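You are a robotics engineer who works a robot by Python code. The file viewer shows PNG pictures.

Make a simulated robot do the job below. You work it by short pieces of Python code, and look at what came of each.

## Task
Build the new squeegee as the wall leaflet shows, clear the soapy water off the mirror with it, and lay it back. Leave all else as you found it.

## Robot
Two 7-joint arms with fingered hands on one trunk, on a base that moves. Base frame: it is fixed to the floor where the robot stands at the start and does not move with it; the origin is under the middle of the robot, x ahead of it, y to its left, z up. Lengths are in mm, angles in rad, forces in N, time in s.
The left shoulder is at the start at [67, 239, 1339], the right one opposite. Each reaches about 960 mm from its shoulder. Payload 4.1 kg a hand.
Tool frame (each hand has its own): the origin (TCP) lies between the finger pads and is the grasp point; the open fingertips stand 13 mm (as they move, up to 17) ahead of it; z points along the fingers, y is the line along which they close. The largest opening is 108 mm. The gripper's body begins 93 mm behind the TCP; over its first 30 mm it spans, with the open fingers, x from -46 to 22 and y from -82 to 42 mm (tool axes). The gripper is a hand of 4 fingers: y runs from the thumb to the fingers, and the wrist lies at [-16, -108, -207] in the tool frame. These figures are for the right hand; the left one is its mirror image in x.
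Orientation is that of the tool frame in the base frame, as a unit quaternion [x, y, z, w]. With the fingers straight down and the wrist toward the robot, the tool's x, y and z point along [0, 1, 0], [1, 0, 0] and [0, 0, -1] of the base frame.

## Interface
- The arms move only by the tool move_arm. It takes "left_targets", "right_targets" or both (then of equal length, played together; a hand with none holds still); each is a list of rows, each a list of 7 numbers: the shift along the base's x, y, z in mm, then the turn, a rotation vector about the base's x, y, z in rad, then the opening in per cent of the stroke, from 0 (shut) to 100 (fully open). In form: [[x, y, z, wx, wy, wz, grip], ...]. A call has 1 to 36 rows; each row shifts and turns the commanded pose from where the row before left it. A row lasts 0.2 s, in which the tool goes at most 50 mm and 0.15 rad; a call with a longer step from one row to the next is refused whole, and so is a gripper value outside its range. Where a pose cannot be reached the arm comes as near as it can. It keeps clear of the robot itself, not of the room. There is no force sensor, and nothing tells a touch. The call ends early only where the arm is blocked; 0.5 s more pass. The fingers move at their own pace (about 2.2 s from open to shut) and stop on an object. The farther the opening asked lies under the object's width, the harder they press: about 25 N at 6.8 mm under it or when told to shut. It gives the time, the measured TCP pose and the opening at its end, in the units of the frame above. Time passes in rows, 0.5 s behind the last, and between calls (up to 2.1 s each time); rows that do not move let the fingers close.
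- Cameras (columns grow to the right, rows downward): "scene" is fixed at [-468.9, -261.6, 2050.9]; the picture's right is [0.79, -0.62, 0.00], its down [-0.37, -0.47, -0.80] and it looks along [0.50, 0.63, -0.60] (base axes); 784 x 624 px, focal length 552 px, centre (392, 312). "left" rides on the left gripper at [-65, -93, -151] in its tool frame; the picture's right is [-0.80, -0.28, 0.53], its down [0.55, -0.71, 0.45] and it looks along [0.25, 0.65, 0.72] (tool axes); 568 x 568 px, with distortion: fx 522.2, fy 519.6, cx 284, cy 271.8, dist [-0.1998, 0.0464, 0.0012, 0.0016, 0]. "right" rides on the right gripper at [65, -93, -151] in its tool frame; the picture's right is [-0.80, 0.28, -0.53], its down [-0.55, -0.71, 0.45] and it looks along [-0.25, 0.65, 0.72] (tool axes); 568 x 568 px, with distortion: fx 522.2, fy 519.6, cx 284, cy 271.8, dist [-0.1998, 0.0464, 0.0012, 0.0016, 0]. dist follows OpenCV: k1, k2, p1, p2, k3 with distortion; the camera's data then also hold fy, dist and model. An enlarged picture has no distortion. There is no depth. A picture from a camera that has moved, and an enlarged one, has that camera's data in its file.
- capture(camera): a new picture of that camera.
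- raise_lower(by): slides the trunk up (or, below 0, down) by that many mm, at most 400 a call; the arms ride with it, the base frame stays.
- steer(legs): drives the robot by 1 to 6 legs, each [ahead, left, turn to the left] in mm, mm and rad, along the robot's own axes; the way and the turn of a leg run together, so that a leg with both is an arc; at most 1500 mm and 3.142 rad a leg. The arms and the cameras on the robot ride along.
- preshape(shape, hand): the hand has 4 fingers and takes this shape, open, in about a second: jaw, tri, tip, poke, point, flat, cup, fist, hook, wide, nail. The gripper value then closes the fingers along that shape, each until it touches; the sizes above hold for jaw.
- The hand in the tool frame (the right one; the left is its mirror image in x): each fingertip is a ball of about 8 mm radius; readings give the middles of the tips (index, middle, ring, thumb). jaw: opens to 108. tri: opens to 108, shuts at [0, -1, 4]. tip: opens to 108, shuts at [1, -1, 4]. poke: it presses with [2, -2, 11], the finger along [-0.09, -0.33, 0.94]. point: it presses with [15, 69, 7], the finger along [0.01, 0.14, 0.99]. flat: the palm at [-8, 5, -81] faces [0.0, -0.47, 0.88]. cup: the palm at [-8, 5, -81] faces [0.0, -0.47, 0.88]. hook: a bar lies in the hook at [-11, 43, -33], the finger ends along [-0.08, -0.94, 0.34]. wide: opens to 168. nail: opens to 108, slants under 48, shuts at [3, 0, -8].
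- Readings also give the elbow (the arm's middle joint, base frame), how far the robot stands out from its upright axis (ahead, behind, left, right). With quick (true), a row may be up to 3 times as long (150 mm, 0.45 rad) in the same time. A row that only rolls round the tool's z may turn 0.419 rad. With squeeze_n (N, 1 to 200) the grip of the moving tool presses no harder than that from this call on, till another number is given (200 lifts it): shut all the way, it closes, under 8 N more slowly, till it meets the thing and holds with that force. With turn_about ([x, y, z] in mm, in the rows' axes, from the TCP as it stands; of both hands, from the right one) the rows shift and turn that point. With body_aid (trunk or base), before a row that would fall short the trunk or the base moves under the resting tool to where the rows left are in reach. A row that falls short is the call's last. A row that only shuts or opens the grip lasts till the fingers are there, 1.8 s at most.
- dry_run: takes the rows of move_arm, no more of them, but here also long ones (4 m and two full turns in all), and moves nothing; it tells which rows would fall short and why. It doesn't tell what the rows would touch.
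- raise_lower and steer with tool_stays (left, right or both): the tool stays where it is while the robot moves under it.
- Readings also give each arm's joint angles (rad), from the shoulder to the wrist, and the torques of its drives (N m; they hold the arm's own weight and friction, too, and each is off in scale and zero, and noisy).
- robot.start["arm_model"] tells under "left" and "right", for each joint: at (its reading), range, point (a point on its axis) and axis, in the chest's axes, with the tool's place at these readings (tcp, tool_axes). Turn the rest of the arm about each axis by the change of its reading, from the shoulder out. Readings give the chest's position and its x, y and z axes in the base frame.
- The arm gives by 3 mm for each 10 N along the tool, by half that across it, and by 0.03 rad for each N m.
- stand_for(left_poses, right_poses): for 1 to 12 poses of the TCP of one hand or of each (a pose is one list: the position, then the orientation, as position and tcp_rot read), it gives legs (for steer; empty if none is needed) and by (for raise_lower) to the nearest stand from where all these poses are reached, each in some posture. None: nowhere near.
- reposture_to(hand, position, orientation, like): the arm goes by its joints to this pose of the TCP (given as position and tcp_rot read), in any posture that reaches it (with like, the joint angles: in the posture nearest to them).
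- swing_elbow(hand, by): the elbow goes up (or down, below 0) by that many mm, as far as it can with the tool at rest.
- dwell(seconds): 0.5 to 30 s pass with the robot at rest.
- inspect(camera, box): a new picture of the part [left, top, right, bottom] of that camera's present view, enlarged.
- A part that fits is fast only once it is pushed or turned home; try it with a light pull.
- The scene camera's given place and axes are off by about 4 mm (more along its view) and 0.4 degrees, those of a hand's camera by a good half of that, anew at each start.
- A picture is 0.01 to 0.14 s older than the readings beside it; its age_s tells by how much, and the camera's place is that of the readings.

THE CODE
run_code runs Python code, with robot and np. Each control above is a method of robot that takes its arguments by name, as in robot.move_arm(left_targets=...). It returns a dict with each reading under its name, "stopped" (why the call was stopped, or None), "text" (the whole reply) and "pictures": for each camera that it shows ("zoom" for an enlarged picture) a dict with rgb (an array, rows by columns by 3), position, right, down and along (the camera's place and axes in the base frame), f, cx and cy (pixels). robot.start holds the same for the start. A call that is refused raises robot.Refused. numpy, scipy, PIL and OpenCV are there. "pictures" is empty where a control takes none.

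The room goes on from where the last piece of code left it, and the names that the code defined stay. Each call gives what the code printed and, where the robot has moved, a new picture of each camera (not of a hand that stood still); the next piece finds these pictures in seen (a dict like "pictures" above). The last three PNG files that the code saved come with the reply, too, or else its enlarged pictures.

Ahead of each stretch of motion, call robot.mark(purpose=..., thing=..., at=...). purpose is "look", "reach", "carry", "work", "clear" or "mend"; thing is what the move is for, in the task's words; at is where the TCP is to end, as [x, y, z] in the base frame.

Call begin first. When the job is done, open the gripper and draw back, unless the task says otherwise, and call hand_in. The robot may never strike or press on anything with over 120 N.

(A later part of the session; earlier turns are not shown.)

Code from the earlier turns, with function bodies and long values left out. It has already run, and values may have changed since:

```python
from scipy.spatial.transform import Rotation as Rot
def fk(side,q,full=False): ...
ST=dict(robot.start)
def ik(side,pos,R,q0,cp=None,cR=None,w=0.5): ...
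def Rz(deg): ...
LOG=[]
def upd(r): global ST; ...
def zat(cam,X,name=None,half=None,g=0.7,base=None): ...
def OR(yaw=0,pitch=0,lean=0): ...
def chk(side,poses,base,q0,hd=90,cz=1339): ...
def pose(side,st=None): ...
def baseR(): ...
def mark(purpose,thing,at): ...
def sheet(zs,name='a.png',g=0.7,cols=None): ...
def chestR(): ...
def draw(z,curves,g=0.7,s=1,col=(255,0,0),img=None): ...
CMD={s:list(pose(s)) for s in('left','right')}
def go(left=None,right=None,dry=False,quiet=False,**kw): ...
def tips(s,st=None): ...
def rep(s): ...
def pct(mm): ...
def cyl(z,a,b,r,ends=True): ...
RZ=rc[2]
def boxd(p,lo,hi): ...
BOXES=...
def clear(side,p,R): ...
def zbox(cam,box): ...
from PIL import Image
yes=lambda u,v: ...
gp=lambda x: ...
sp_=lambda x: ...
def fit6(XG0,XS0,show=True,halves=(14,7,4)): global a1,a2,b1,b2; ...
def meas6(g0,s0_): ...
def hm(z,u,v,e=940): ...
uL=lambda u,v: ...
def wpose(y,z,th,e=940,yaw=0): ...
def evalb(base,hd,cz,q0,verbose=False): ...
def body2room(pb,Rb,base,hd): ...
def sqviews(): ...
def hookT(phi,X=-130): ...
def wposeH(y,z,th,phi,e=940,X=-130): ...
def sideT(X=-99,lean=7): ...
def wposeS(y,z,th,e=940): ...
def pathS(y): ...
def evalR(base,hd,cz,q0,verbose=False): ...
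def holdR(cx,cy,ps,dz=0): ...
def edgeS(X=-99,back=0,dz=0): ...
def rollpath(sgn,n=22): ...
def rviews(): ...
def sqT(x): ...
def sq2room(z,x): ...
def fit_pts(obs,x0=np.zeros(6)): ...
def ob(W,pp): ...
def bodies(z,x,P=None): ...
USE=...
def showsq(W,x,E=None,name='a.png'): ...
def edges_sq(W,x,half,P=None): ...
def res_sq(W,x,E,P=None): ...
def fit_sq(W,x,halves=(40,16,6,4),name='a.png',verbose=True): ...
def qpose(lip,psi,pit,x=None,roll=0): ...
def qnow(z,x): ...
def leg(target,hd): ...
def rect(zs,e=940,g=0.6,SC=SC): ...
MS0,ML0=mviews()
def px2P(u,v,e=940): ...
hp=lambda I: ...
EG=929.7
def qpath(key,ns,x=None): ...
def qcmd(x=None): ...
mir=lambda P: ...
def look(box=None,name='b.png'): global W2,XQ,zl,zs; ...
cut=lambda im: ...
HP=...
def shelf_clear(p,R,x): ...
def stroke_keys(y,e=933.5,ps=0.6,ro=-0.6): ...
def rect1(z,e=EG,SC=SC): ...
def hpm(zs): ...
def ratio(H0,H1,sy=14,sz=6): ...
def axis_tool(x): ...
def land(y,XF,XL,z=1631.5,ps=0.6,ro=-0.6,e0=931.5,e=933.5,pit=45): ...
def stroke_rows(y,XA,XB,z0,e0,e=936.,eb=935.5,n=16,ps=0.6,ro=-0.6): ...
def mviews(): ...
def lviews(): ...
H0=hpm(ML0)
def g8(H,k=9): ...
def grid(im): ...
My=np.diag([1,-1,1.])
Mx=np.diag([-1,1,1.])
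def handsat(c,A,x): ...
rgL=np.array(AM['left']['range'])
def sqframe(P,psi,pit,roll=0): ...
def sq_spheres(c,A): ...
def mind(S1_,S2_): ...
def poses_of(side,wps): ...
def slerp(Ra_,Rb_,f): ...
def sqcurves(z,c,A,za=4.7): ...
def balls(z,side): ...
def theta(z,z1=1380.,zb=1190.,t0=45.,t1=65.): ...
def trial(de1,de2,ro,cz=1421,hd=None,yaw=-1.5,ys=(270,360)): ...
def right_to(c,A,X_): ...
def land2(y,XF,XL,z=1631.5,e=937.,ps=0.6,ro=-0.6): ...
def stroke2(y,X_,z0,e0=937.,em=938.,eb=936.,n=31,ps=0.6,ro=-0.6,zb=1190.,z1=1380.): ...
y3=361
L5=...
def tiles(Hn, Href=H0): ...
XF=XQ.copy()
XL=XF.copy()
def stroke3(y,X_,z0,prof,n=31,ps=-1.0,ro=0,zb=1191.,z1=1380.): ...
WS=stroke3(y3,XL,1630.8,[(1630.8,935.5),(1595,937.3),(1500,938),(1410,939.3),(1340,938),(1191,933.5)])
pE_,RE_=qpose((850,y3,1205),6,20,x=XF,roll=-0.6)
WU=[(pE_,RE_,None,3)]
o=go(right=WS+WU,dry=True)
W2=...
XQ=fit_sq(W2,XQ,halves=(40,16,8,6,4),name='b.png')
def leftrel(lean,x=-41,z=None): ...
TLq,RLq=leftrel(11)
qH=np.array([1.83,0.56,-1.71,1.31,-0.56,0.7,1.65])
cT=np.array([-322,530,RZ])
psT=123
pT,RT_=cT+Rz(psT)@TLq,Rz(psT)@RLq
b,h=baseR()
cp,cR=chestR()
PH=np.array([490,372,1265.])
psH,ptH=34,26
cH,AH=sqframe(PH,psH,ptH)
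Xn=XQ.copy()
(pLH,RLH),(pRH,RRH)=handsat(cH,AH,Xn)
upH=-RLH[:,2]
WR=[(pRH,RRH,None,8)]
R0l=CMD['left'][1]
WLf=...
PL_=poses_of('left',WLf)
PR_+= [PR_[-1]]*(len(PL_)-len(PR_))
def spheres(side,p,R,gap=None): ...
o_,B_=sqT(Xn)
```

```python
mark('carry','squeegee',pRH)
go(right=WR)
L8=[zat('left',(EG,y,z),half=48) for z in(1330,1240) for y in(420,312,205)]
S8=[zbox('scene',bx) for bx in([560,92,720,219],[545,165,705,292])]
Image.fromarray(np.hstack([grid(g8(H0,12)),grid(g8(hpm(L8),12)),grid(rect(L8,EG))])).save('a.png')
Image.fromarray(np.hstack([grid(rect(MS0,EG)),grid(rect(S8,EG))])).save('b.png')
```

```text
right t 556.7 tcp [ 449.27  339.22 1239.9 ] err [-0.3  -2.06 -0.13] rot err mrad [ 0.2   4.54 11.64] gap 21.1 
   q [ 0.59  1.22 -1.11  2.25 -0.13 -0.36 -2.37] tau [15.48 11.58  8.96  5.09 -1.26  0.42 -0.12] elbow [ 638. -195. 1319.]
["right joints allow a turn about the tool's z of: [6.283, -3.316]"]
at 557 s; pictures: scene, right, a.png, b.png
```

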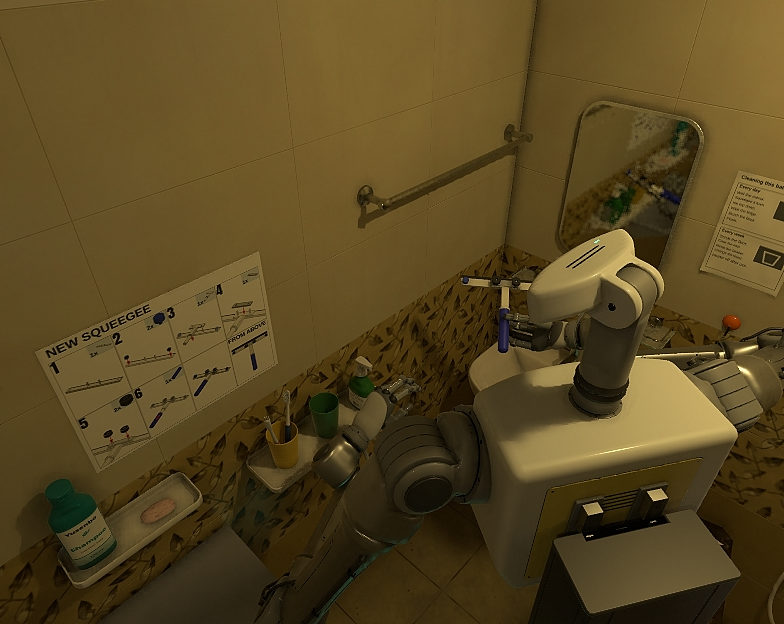

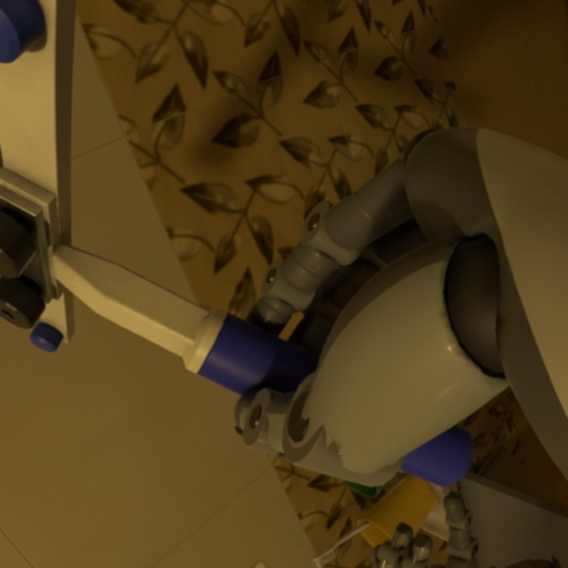

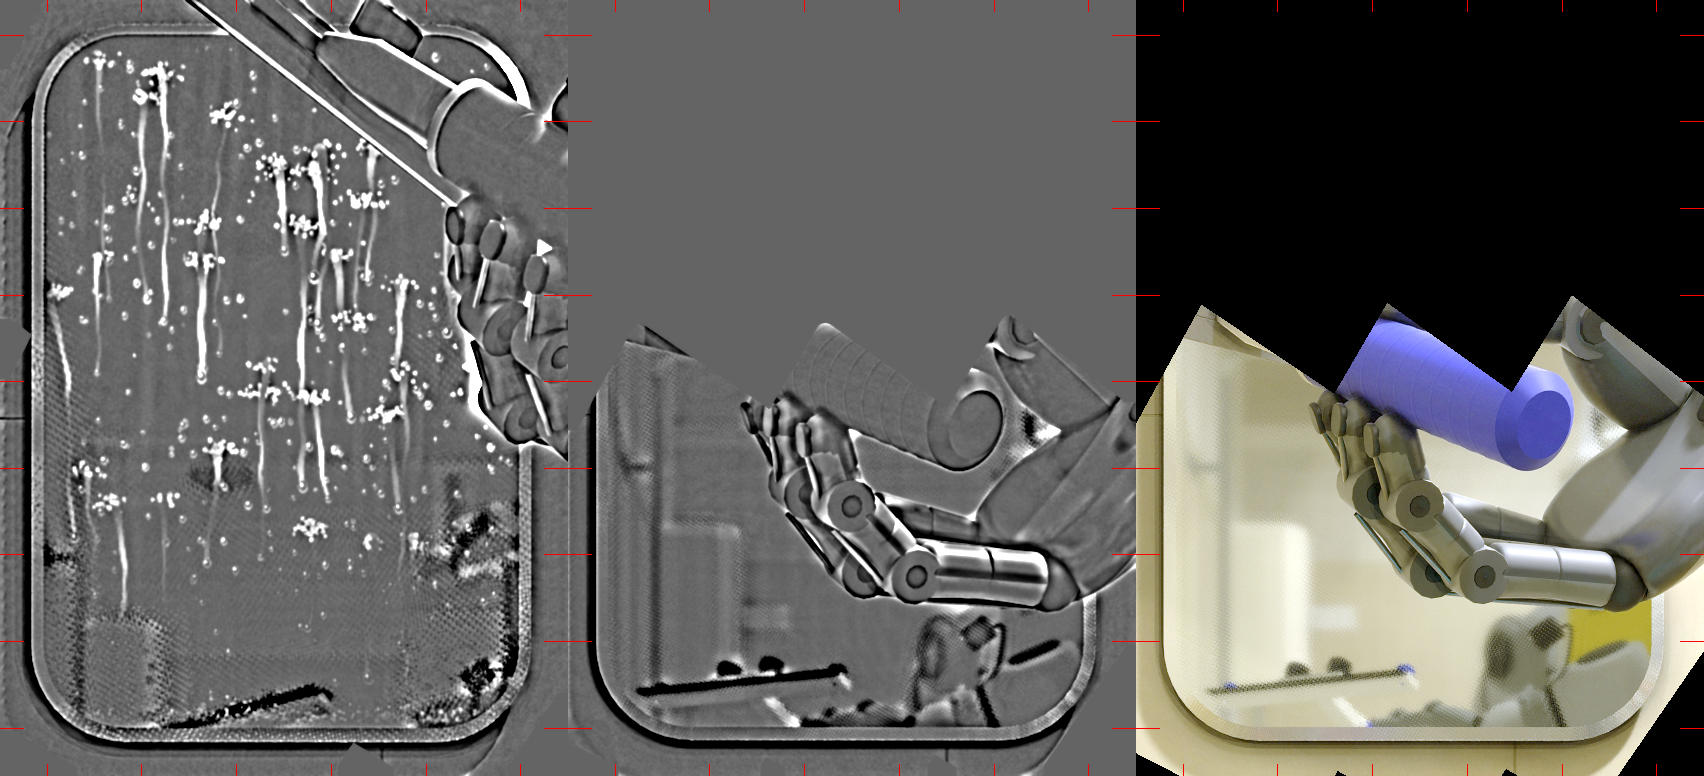

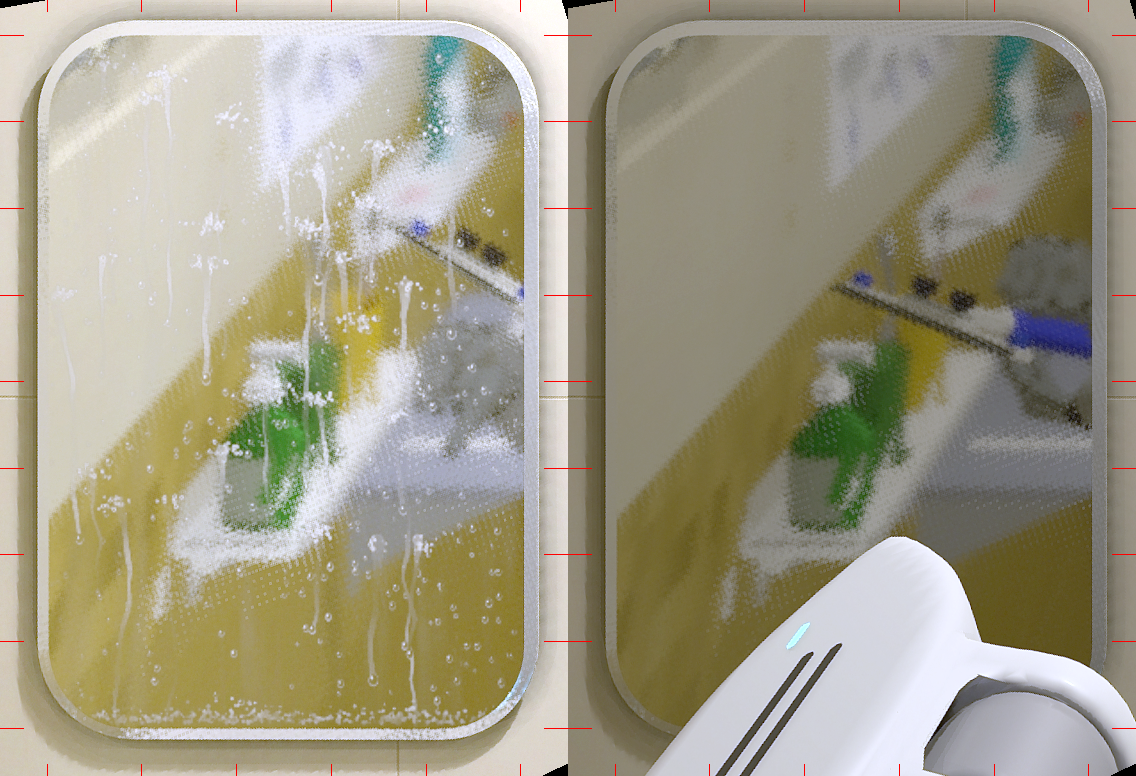

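```python
XQ=np.array([-2.7,-0.2,-0.1,-8.3,0,3.8]);W2=rviews();XQ=fit_sq(W2,XQ,halves=(40,16,8,6,4),name='b.png')
c,A=sq2room(W2['col'],XQ);print(qnow(W2['col'],XQ))
pLH,RLH=c+A@TLq,A@RLq;upH=-RLH[:,2]
eP0=np.array([-3.5,-0.7,1.2]);eR0=Rot.from_rotvec([-0.003,-0.002,0.012]).as_matrix()
WLf=[(np.array([280,365,1300.]),slerp(R0l,RLH,0.55),pct(40),7),(pLH+upH*100+[-25,-5,0],slerp(R0l,RLH,0.92),None,5),(pLH+upH*26-eP0,eR0.T@RLH,None,3)]
mark('reach','squeegee',pLH)
go(left=WLf)
W2=rviews();XQ=fit_sq(W2,XQ,halves=(16,8,6,4),name='b.png');c,A=sq2room(W2['col'],XQ)
zl=zat('left',c+A@[-60,0,5],half=95);zr=zat('right',c+A@[-42,0,20],half=95)
sheet([draw(zl,sqcurves(zl,c,A)+balls(zl,'right')),draw(zr,sqcurves(zr,c,A)+balls(zr,'left'))],'a.png',g=0.55)
print(((tips('left')-c)@A).round(1))
```

```text
in hand [-2.99 -0.11 -0.25 -8.5  -0.33  3.34] rms 1.16 [22, 76, 43, 33]
(array([ 539.02,  405.7 , 1284.79]), np.float64(34.71819202706077), np.float64(27.759995413278524), np.float64(0.21324801740468458))
left t 560.4 tcp [ 480.15  365.14 1295.8 ] err [-3.65 -1.7   2.31] rot err mrad [-3.35 -2.43 15.21] gap 42.5 
   q [ 1.82  0.6  -1.77  1.39 -0.55  0.69  1.74] tau [20.94  7.46 10.6  -1.61  1.69 -0.65  0.15] elbow [  47.  468. 1558.]
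["left joints allow a turn about the tool's z of: [6.283, -1.571]"]
in hand [-2.84  0.64 -0.64 -7.59  1.03  3.4 ] rms 1.35 [22, 77, 10, 46]
[[-46.9 -27.2  37.2]
 [-29.1 -27.5  33.6]
 [ -0.6  11.7  91.7]
 [-34.8  29.   33.5]]
at 561 s; pictures: scene, left, b.png, a.png
```

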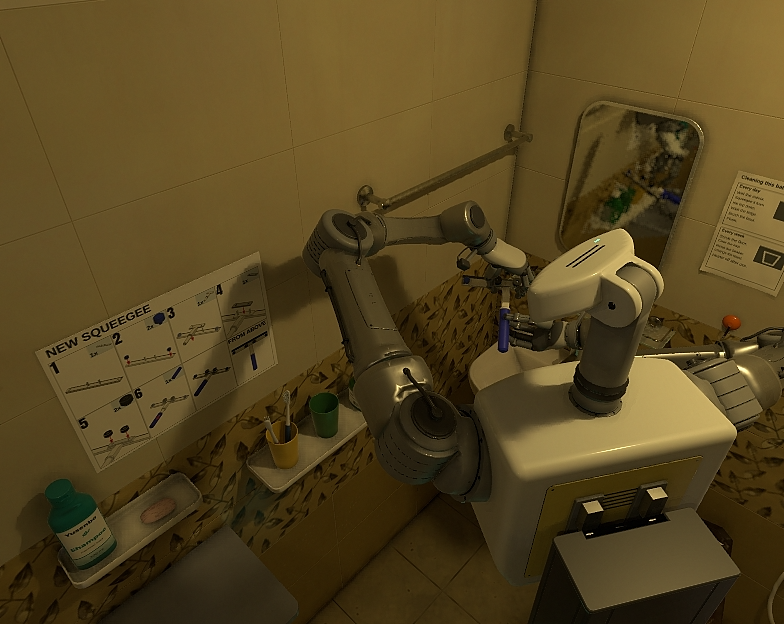

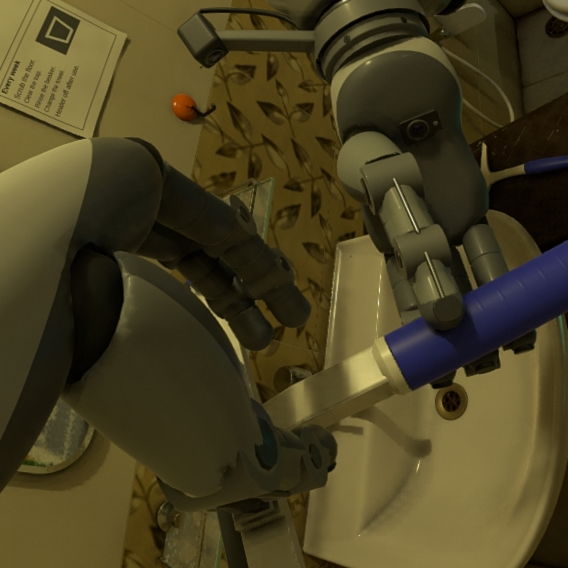

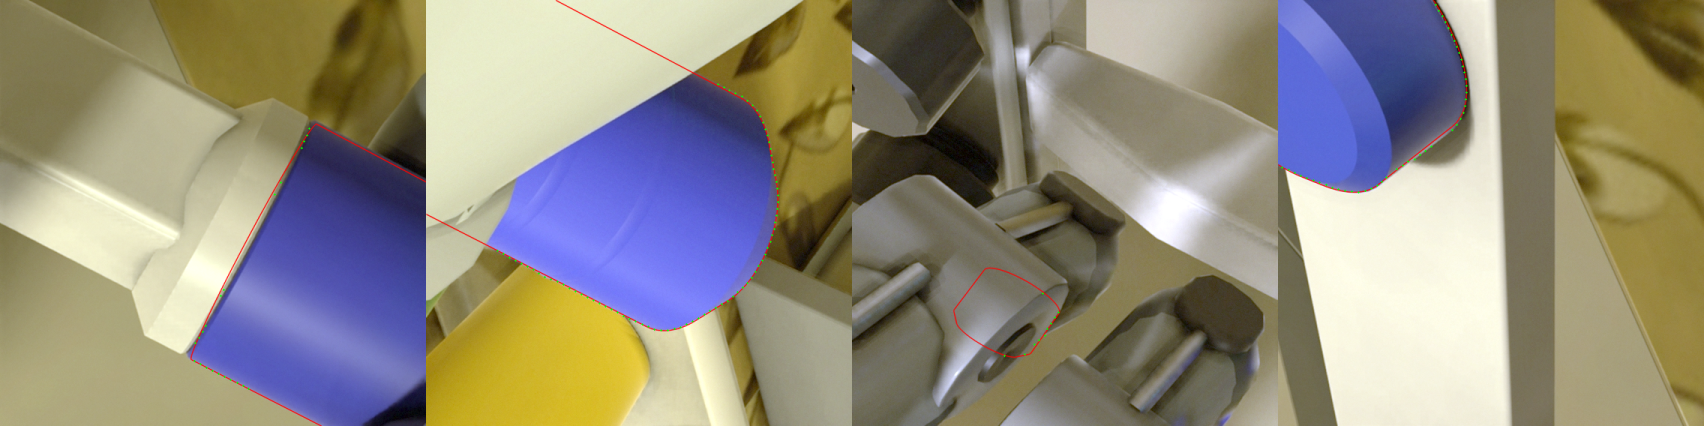

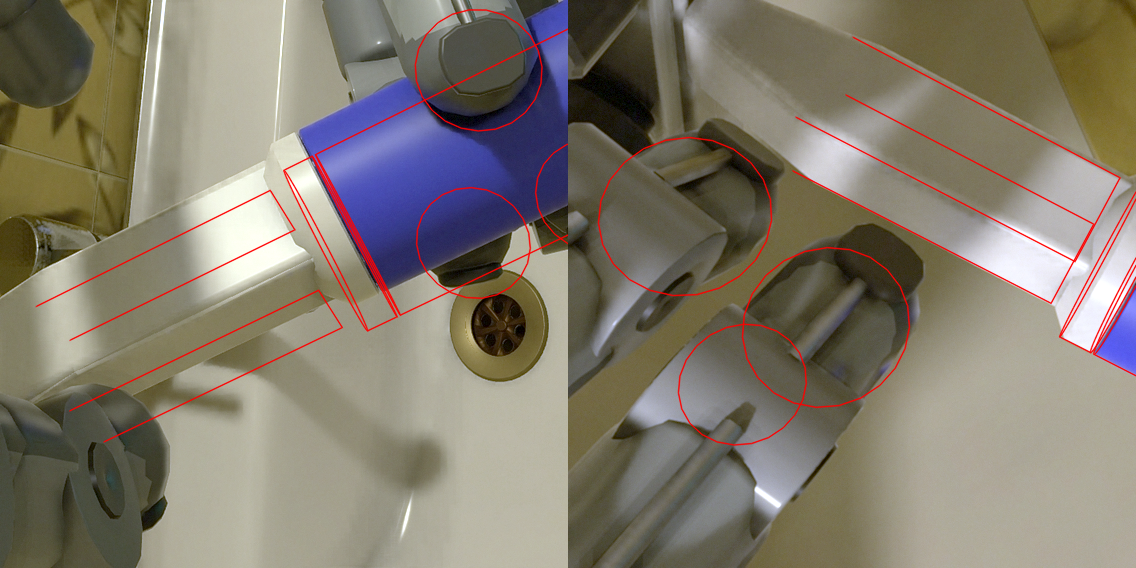

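```python
print([(k,b_) for k,b_,_ in USE]);USE0=list(USE)
USE=[u_ for u_ in USE0 if u_[0]!='nut']
XQ=np.array([-2.99,-0.11,-0.25,-8.5,-0.33,3.34]);XQ=fit_sq(W2,XQ,halves=(16,8,6,4),name=None);USE=USE0
c,A=sq2room(W2['col'],XQ)
print(((tips('left')-c)@A).round(1))
sheet([draw(zl,sqcurves(zl,c,A)+sqcurves(zl,c+A@[0,-2,2],A)),draw(zr,sqcurves(zr,c,A)+balls(zr,'left'))],'a.png',g=0.55)
```

```text
[('col', 'grip'), ('rear', 'grip'), ('nut', 'far'), ('plug', 'near')]
in hand [-3.04  0.31 -0.49 -7.63  0.82  2.9 ] rms 1.46 [32, 76, 17]
[[-46.3 -26.4  36.9]
 [-28.6 -26.5  33.3]
 [ -0.3  12.8  91.3]
 [-34.8  29.9  33.2]]
at 561 s; pictures: a.png
```

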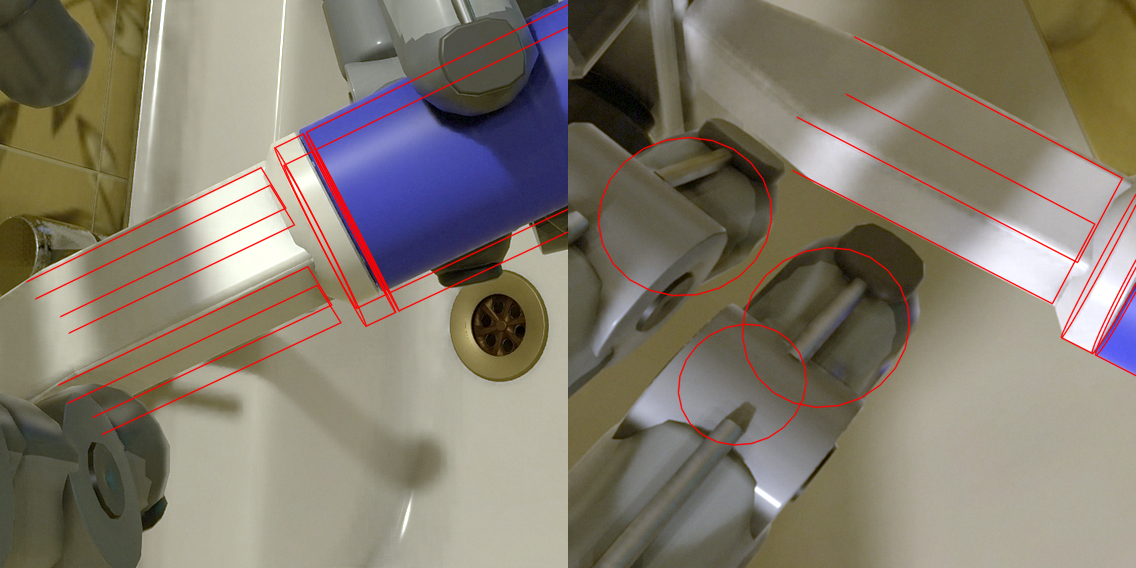

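```python
tgt=CMD['left'][0]+A@[-6.0,-1.5,-29.3]
mark('reach','squeegee',tgt)
go(left=[(tgt,None,pct(34),3),(None,None,pct(8),1)])
print(ST['left_fingertips'])
USE=[u_ for u_ in USE0 if u_[0]!='nut'];W2=rviews();XQ=fit_sq(W2,XQ,halves=(30,16,8,6,4),name=None);USE=USE0
c,A=sq2room(W2['col'],XQ);print(((tips('left')-c)@A).round(1))
zr=zbox('right',[50,220,190,360]);zl=zbox('left',[220,290,360,430])
sheet([zl,draw(zr,balls(zr,'left')+sqcurves(zr,c,A))],'a.png',g=0.5)
```

```text
left t 563.8 tcp [ 487.62  371.2  1265.8 ] err [-3.04  0.65  1.22] rot err mrad [-2.5  -6.29 15.04] gap 16.4 
   q [ 1.78  0.57 -1.78  1.35 -0.56  0.67  1.71] tau [21.48  7.4  11.86 -1.24  2.15 -0.36  0.23] elbow [  57.  469. 1539.]
["left joints allow a turn about the tool's z of: [6.283, -1.571]"]
[[-8.3, 13.7, 2.5], [10.9, 13.2, 2.7], [27.3, -4.8, -70.5], [-0.6, -14.2, 2.2]]
in hand [-3.22  0.17  0.22 -5.8   0.69  4.04] rms 1.4 [41, 81, 19]
[[-50.1 -12.2   5.2]
 [-31.2 -12.1   1.7]
 [ -2.1  11.4  69.1]
 [-42.2  15.5   1.8]]
at 564 s; pictures: scene, left, a.png
```

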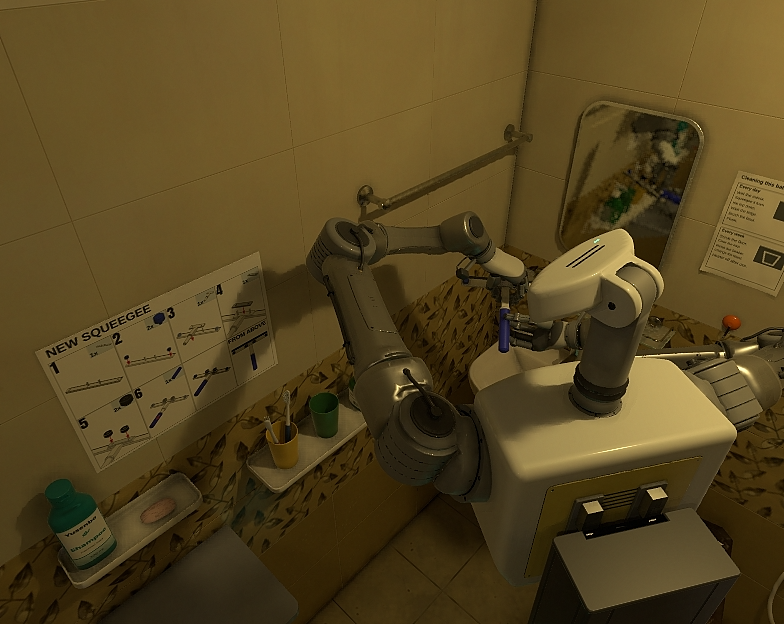

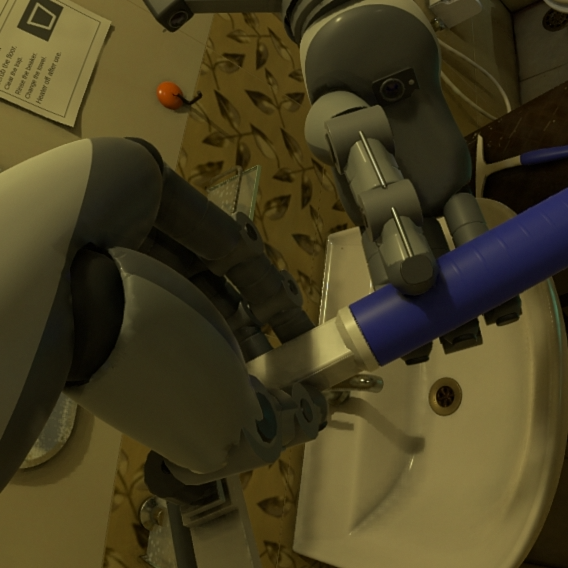

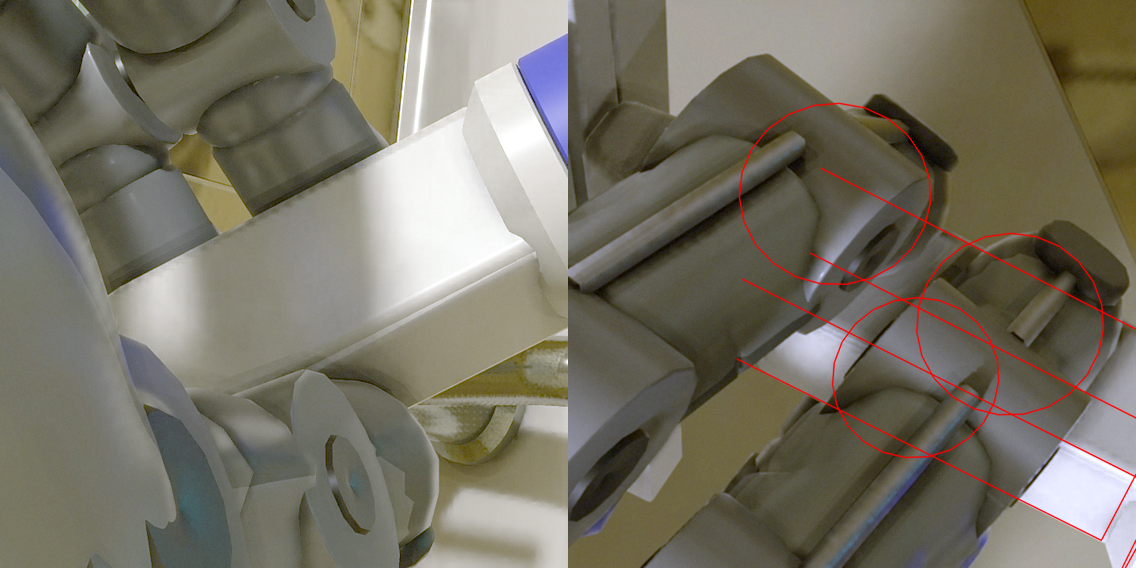

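```python
mark('clear','squeegee',CMD['right'][0])
go(right=[(None,None,pct(46),1)])
USE=[u_ for u_ in USE0 if u_[0]!='nut'];W2=rviews();XQ=fit_sq(W2,XQ,halves=(40,16,8,6,4),name=None);USE=USE0
c,A=sq2room(W2['col'],XQ);print(((tips('left')-c)@A).round(1),qnow(W2['col'],XQ),ST['left_fingertips'])
pl_,Rl_=pose('left');TLm=A.T@(pl_-c);RLm=A.T@Rl_;print(TLm,np.degrees(Rot.from_matrix(RLm@RLq.T).as_rotvec()))
VL={k:zbox('left',bx) for k,bx in dict(col=[300,270,420,390],tail=[448,160,568,280],rail=[140,448,260,568]).items()}
sheet([draw(z_,sqcurves(z_,c,A)+cyl(z_,c+A@[-120,0,4.7],c+A@[-182,0,4.7],12.3)+[np.array([c+A@[xx,yy,zz] for yy in(20,110)]) for xx,zz in((22,-7),(-9,3.5),(9,3.5))]) for z_ in VL.values()],'a.png',g=0.55)
```

```text
right t 566.3 tcp [ 448.9   340.08 1238.8 ] err [-0.67 -1.2  -1.23] rot err mrad [ 4.88  2.17 12.33] gap 46.7 
   q [ 0.59  1.22 -1.12  2.26 -0.13 -0.37 -2.37] tau [14.01 12.26  8.34  4.77 -1.05  0.35 -0.06] elbow [ 636. -190. 1316.]
["right joints allow a turn about the tool's z of: [6.283, -3.316]"]
in hand [-3.01 -0.06  0.23 -3.68  3.52  8.11] rms 1.07 [44, 80, 8]
[[-52.  -18.8   8.4]
 [-32.5 -19.    5.7]
 [ -4.4   3.8  74.2]
 [-41.3   9.4   4.4]] (array([ 533.03,  416.54, 1278.54]), np.float64(40.42615309581255), np.float64(24.723841408815787), np.float64(2.7268365374622454)) [[-8.7, 15.1, 2.8], [10.9, 13.2, 2.7], [27.2, -3.6, -71.1], [-0.6, -14.2, 2.2]]
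[-41.7   -4.48   8.2 ] [-4.98 -3.17 -4.86]
at 566 s; pictures: scene, right, a.png
```

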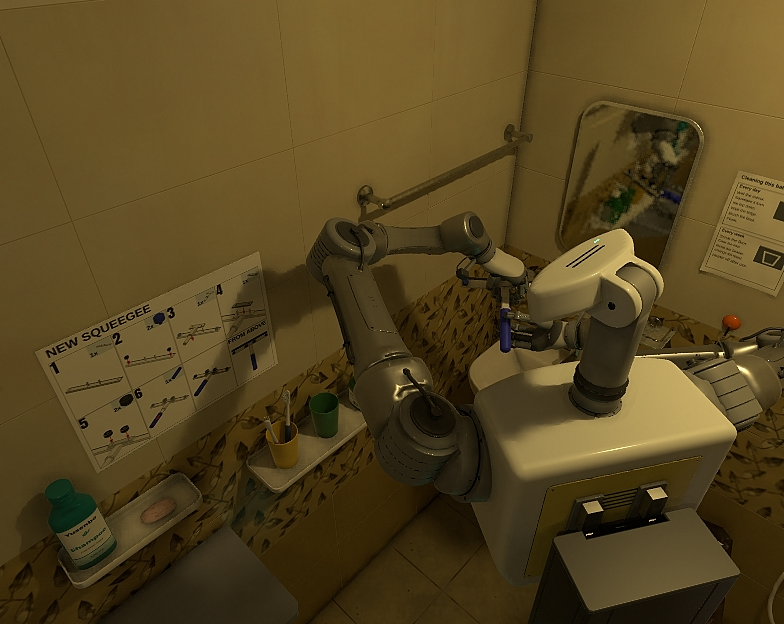

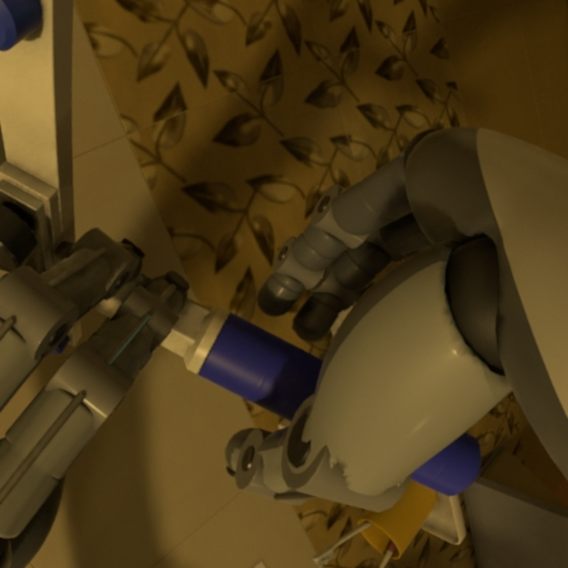

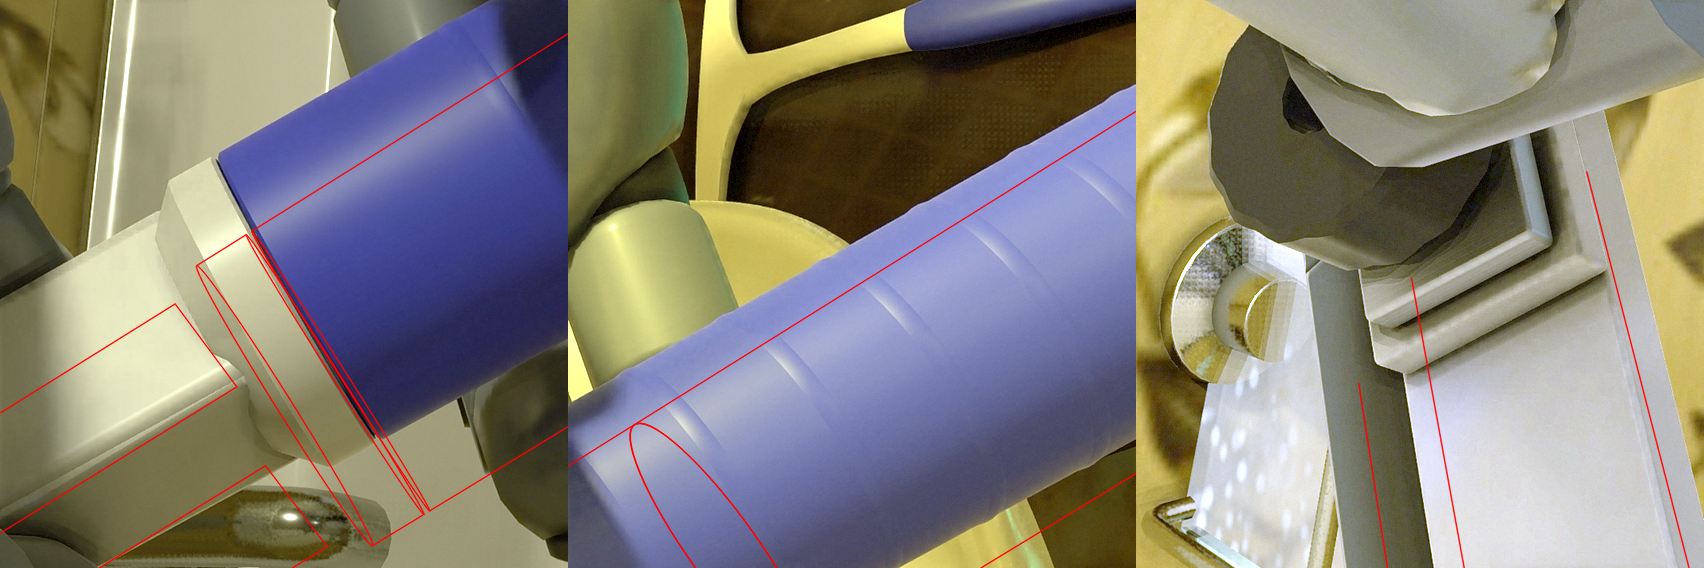

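```python
b,h=baseR();cp,cR=chestR()
BS=np.array([-180,-100.]);HS=95.
def moved(p,R,b0,h0,b1,h1): return np.r_[b1,0]+Rz(h1-h0)@(np.array(p)-np.r_[b0,0]),Rz(h1-h0)@R
TLn=np.array([-41.5,0.5,5.6]);RLn=Rot.from_rotvec(np.radians([-2.5,-0.5,-0.5])).as_matrix()@RLq   # left hand in the squeegee's frame, first guess
def holdL(c,psi,T=None,R=None): return np.array(c,float)+Rz(psi)@(TLn if T is None else T),Rz(psi)@(RLn if R is None else R)
pCt,RCt=holdL([-305,405,1030],psT);pC,RC=moved(pCt,RCt,BS,HS,b,h);print(pC)
pr0,Rr0=CMD['right']
pRr=np.r_[b+Rz(h)[:2,:2]@[530,-265],1150]
WR=[(pr0-Rr0[:,2]*75,None,None,3),(pRr,None,None,4)]
WLf=[(None,None,None,3),(CMD['left'][0]+[-25,5,-5],None,None,1),(pC,RC,None,11)]
PL_=poses_of('left',WLf);PR_=poses_of('right',WR);PR_+= [PR_[-1]]*(len(PL_)-len(PR_))
def sqL(p,R): A_=R@RLn.T;return p-A_@TLn,A_
def sqbox(c_,A_): return min((boxd(P_,*bx)-r_,k) for P_,r_ in sq_spheres(c_,A_) for k,bx in BOXES.items())
print([(round(mind(spheres('left',*a),spheres('right',*c_,46))),round(mind(sq_spheres(*sqL(*a)),spheres('right',*c_,46))),round(sqbox(*sqL(*a))[0])) for a,c_ in zip(PL_,PR_)])
chk('left',{str(i):w for i,w in enumerate(PL_) if i%3==2},b,ST['left_joint angles'],hd=h,cz=cp[2])
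chk('right',{'rest':PR_[-1]},b,ST['right_joint angles'],hd=h,cz=cp[2])
lg=leg(BS,HS);print(lg)
for f in np.linspace(0.01,1,7):
    D=lg[2]*f;V=np.array([[np.sin(D),-(1-np.cos(D))],[1-np.cos(D),np.sin(D)]])/D;b1=b+Rz(h)[:2,:2]@(V@np.array(lg[:2])*f);h1=h+np.degrees(D)
    a=moved(pC,RC,b,h,b1,h1);r_=moved(*PR_[-1],b,h,b1,h1)
    print(b1.round(),round(h1),a[0].round(),sqbox(*sqL(*a)),clear('left',*a),r_[0].round(),min((boxd(P_,*bx)-rr_,k) for P_,rr_ in spheres('right',*r_,46) for k,bx in BOXES.items()))
go(left=WLf,right=WR,dry=True);
```

```text
[ 246.69  360.42 1035.6 ]
[(34, 14, 171), (44, 31, 171), (57, 53, 171), (78, 80, 151), (99, 78, 119), (125, 89, 89), (154, 110, 66), (161, 117, 56), (171, 124, 59), (185, 134, 66), (197, 150, 72), (209, 168, 79), (224, 189, 87), (242, 213, 95), (261, 239, 104)]
2          [ 1.76  0.55 -1.77  1.29 -0.54  0.71  1.67] err 0.0 marg 0.8 elb [  64.  464. 1529.] wr [ 392.  441. 1465.] a6 [-0.2   0.8  -0.56]
5          [ 1.71  0.69 -1.84  1.53 -0.58  0.53  1.81] err 0.0 marg 0.72 elb [  10.  489. 1524.] wr [ 324.  444. 1417.] a6 [-0.24  0.79 -0.57]
8          [ 1.65  0.79 -1.96  1.71 -0.59  0.3   1.97] err 0.0 marg 0.6 elb [ -31.  503. 1508.] wr [ 259.  440. 1353.] a6 [-0.32  0.74 -0.59]
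11         [ 1.56  0.86 -2.07  1.84 -0.57  0.1   2.07] err 0.0 marg 0.5 elb [ -70.  513. 1481.] wr [ 194.  435. 1290.] a6 [-0.44  0.64 -0.62]
14         [ 1.4   0.94 -2.12  1.91 -0.56 -0.05  2.13] err 0.0 marg 0.45 elb [-115.  517. 1437.] wr [ 130.  428. 1227.] a6 [-0.57  0.5  -0.65]
rest       [ 0.03  1.27 -0.7   2.03 -0.13  0.09 -2.58] err 0.0 marg 0.42 elb [ 582. -326. 1290.] wr [ 599.   -3. 1194.] a6 [0.42 0.41 0.81]
[-84.31076758451503, 199.4649784070399, 0.6824157758141309]
[ 28. -69.] 56 [ 242.  362. 1036.] (np.float64(102.530512028886), 'shelfB') (np.float64(62.596055832926965), 'wrist', 'shelfB') [ 543.  225. 1150.] (np.float64(357.0687682305134), 'shelfB')
[ -7. -64.] 63 [ 156.  388. 1036.] (np.float64(84.92292979613819), 'shelfB') (np.float64(51.81024072411877), 'wrist', 'shelfB') [ 471.  286. 1150.] (np.float64(266.61010333298384), 'shelfB')
[-43. -63.] 69 [  69.  405. 1036.] (np.float64(57.749924424776395), 'shelfB') (np.float64(50.08925563739422), 'wrist', 'shelfB') [ 393.  338. 1150.] (np.float64(181.7712668522833), 'shelfB')
[-79. -67.] 76 [ -20.  411. 1036.] (np.float64(41.24928523940412), 'shelfB') (np.float64(52.05373551232134), 'palm', 'shelfB') [ 309.  381. 1150.] (np.float64(123.04949755542134), 'shelfB')
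[-114.  -74.] 82 [-109.  407. 1036.] (np.float64(35.629993756225645), 'shelfB') (np.float64(67.14028239111303), 'knuckle', 'shelfB') [ 222.  415. 1150.] (np.float64(88.84013796289588), 'shelfB')
[-148.  -85.] 89 [-197.  393. 1036.] (np.float64(40.96431555856224), 'shelfB') (np.float64(105.06584848512102), 'knuckle', 'shelfB') [ 131.  438. 1150.] (np.float64(64.99170812948898), 'shelfB')
[-180. -100.] 95 [-283.  370. 1036.] (np.float64(98.25220079782426), 'shelfA') (np.float64(138.78508870903465), 'knuckle', 'shelfA') [  38.  451. 1150.] (np.float64(51.80624975005151), 'shelfB')
15 rows; every row is in reach
left fingertips at the last pose, as now bent (base frame): [[203.0, 383.0, 1037.0], [201.0, 402.0, 1034.0], [176.0, 430.0, 1102.0], [173.0, 390.0, 1035.0]]
right fingertips at the last pose, as now bent (base frame): [[518.0, 318.0, 1129.0], [504.0, 309.0, 1122.0], [492.0, 298.0, 1113.0], [495.0, 285.0, 1178.0]]
at 566 s; pictures: scene
```

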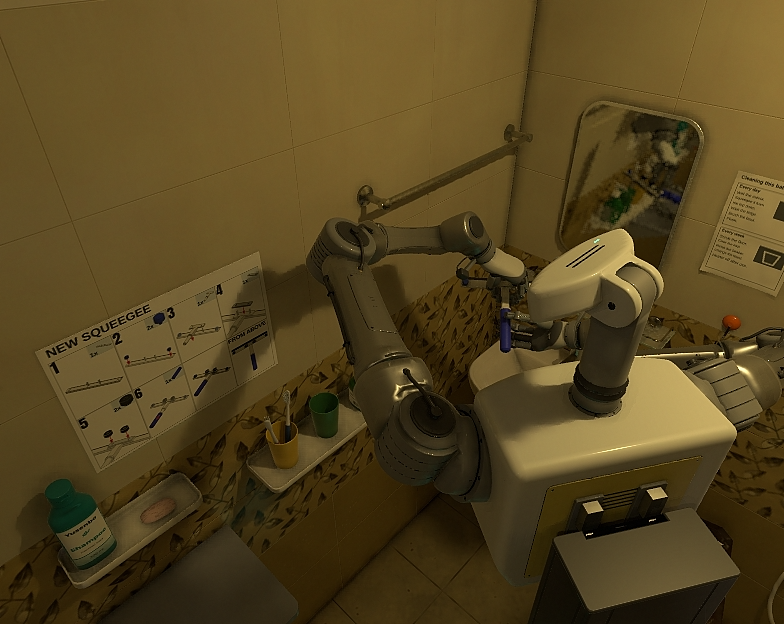

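```python
pCt,RCt=holdL([-305,400,1020],110);pC,RC=moved(pCt,RCt,BS,HS,b,h)
WLf=[(None,None,None,3),(CMD['left'][0]+[-20,0,-5],None,None,1),(pC,RC,None,11)]
PL_=poses_of('left',WLf);print(min(sqbox(*sqL(*a))[0] for a in PL_),min(mind(sq_spheres(*sqL(*a)),spheres('right',*c_,46)) for a,c_ in zip(PL_,PR_)))
chk('left',{str(i):w for i,w in enumerate(PL_) if i%3==2},b,ST['left_joint angles'],hd=h,cz=cp[2])
mark('carry','squeegee',pC)
go(left=WLf,right=WR);print(ST['left_fingertips'])
```

```text
55.73214564337498 13.842456986907102
2          [ 1.76  0.55 -1.77  1.29 -0.54  0.71  1.67] err 0.0 marg 0.8 elb [  64.  464. 1529.] wr [ 392.  441. 1465.] a6 [-0.2   0.8  -0.56]
5          [ 1.7   0.68 -1.83  1.51 -0.58  0.56  1.78] err 0.0 marg 0.73 elb [  15.  487. 1520.] wr [ 330.  443. 1416.] a6 [-0.23  0.78 -0.58]
8          [ 1.61  0.78 -1.92  1.68 -0.59  0.4   1.88] err 0.0 marg 0.65 elb [ -29.  504. 1495.] wr [ 266.  446. 1351.] a6 [-0.32  0.73 -0.61]
11         [ 1.49  0.86 -1.99  1.78 -0.6   0.28  1.94] err 0.0 marg 0.58 elb [ -75.  515. 1460.] wr [ 202.  449. 1284.] a6 [-0.43  0.63 -0.65]
14         [ 1.32  0.95 -2.    1.83 -0.58  0.2   1.95] err 0.0 marg 0.56 elb [-128.  516. 1413.] wr [ 136.  451. 1217.] a6 [-0.57  0.48 -0.67]
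left t 570.5 tcp [ 230.77  356.81 1027.6 ] err [-3.62 -1.89  2.  ] rot err mrad [ 2.33  5.91 14.4 ] gap 15.9 
   q [ 1.35  0.96 -2.04  1.87 -0.6   0.15  1.98] tau [17.77  6.79  9.71  2.86  0.45  0.02  0.21] elbow [-127.  521. 1421.]
right t 570.5 tcp [ 543.49  220.69 1151.8 ] err [-3.2  -0.51  1.8 ] rot err mrad [ 0.7   3.39 10.09] gap 46.7 
   q [-0.03  1.25 -0.64  2.02 -0.32  0.14 -2.41] tau [ 8.35 15.75  8.05  4.87 -0.34  0.41 -0.06] elbow [ 573. -332. 1287.]
["left joints allow a turn about the tool's z of: [6.283, -2.443]", "right joints allow a turn about the tool's z of: [6.283, -0.873]"]
[[-10.2, 14.4, 4.2], [9.6, 14.8, 3.6], [27.2, -3.6, -71.1], [-0.6, -14.2, 2.2]]
at 571 s; pictures: scene, right, left
```

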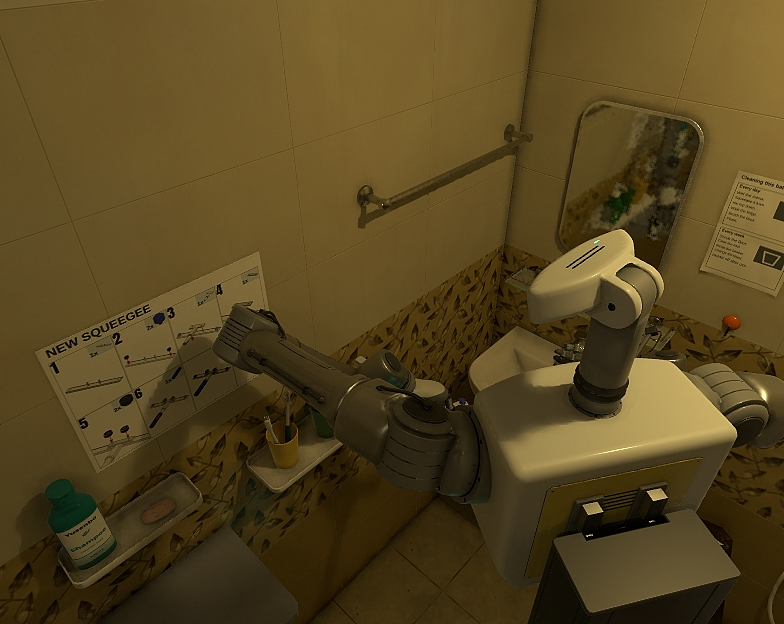

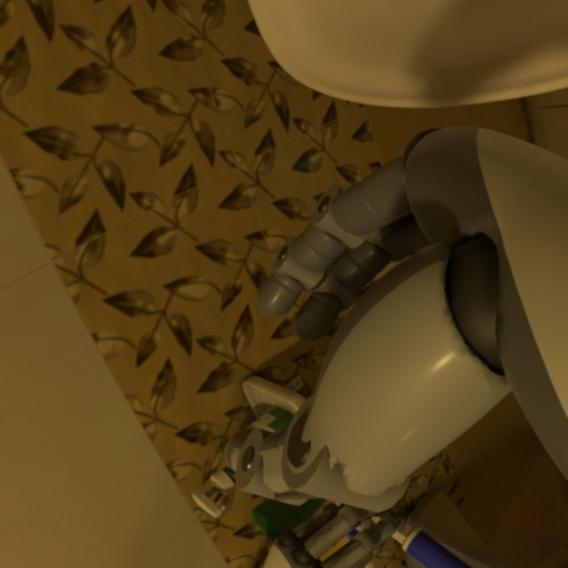

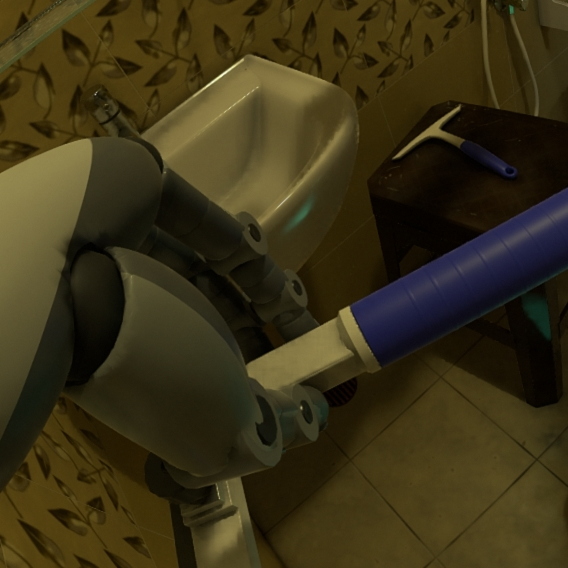

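```python
b0,h0=baseR();lg=leg(BS,HS)
mark('carry','squeegee back to the table',pCt)
r=upd(robot.steer(legs=[lg]));print(r['stopped'])
b,h=baseR();print(b,h)
for sd in('left','right'):
    CMD[sd]=list(moved(*CMD[sd],b0,h0,b,h));rep(sd)
print(ST['left_fingertips'])
S9=[zbox('scene',bx) for bx in([560,92,720,219],[545,165,705,292])]
Image.fromarray(np.hstack([grid(rect(MS0,EG)),grid(rect(S9,EG)),grid(g8(hpm(S9),12))])).save('a.png')
```

```text
None
[-180.34 -102.57] 94.8615862416005
left t 573.4 tcp [-290.11  355.69 1027.4 ] err [ 0.39 -2.84  1.8 ] rot err mrad [-3.81  4.32 10.48] gap 16.1 
   q [ 1.35  0.96 -2.04  1.87 -0.6   0.15  1.98] tau [16.68  6.46 10.22  2.62  0.52  0.02  0.07] elbow [-675.  257. 1424.]
right t 573.4 tcp [  40.57  444.69 1150.2 ] err [ 1.79 -3.29  0.2 ] rot err mrad [0.03 1.74 6.44] gap 46.7 
   q [-0.03  1.25 -0.64  2.02 -0.32  0.14 -2.41] tau [ 8.76 15.43  7.84  4.57 -0.32  0.45 -0.05] elbow [ 408.   36. 1287.]
[[-8.6, 13.3, 2.5], [8.9, 14.8, 3.7], [27.2, -3.6, -71.1], [-0.6, -15.5, 1.5]]
at 574 s; pictures: scene, right, left, a.png
```

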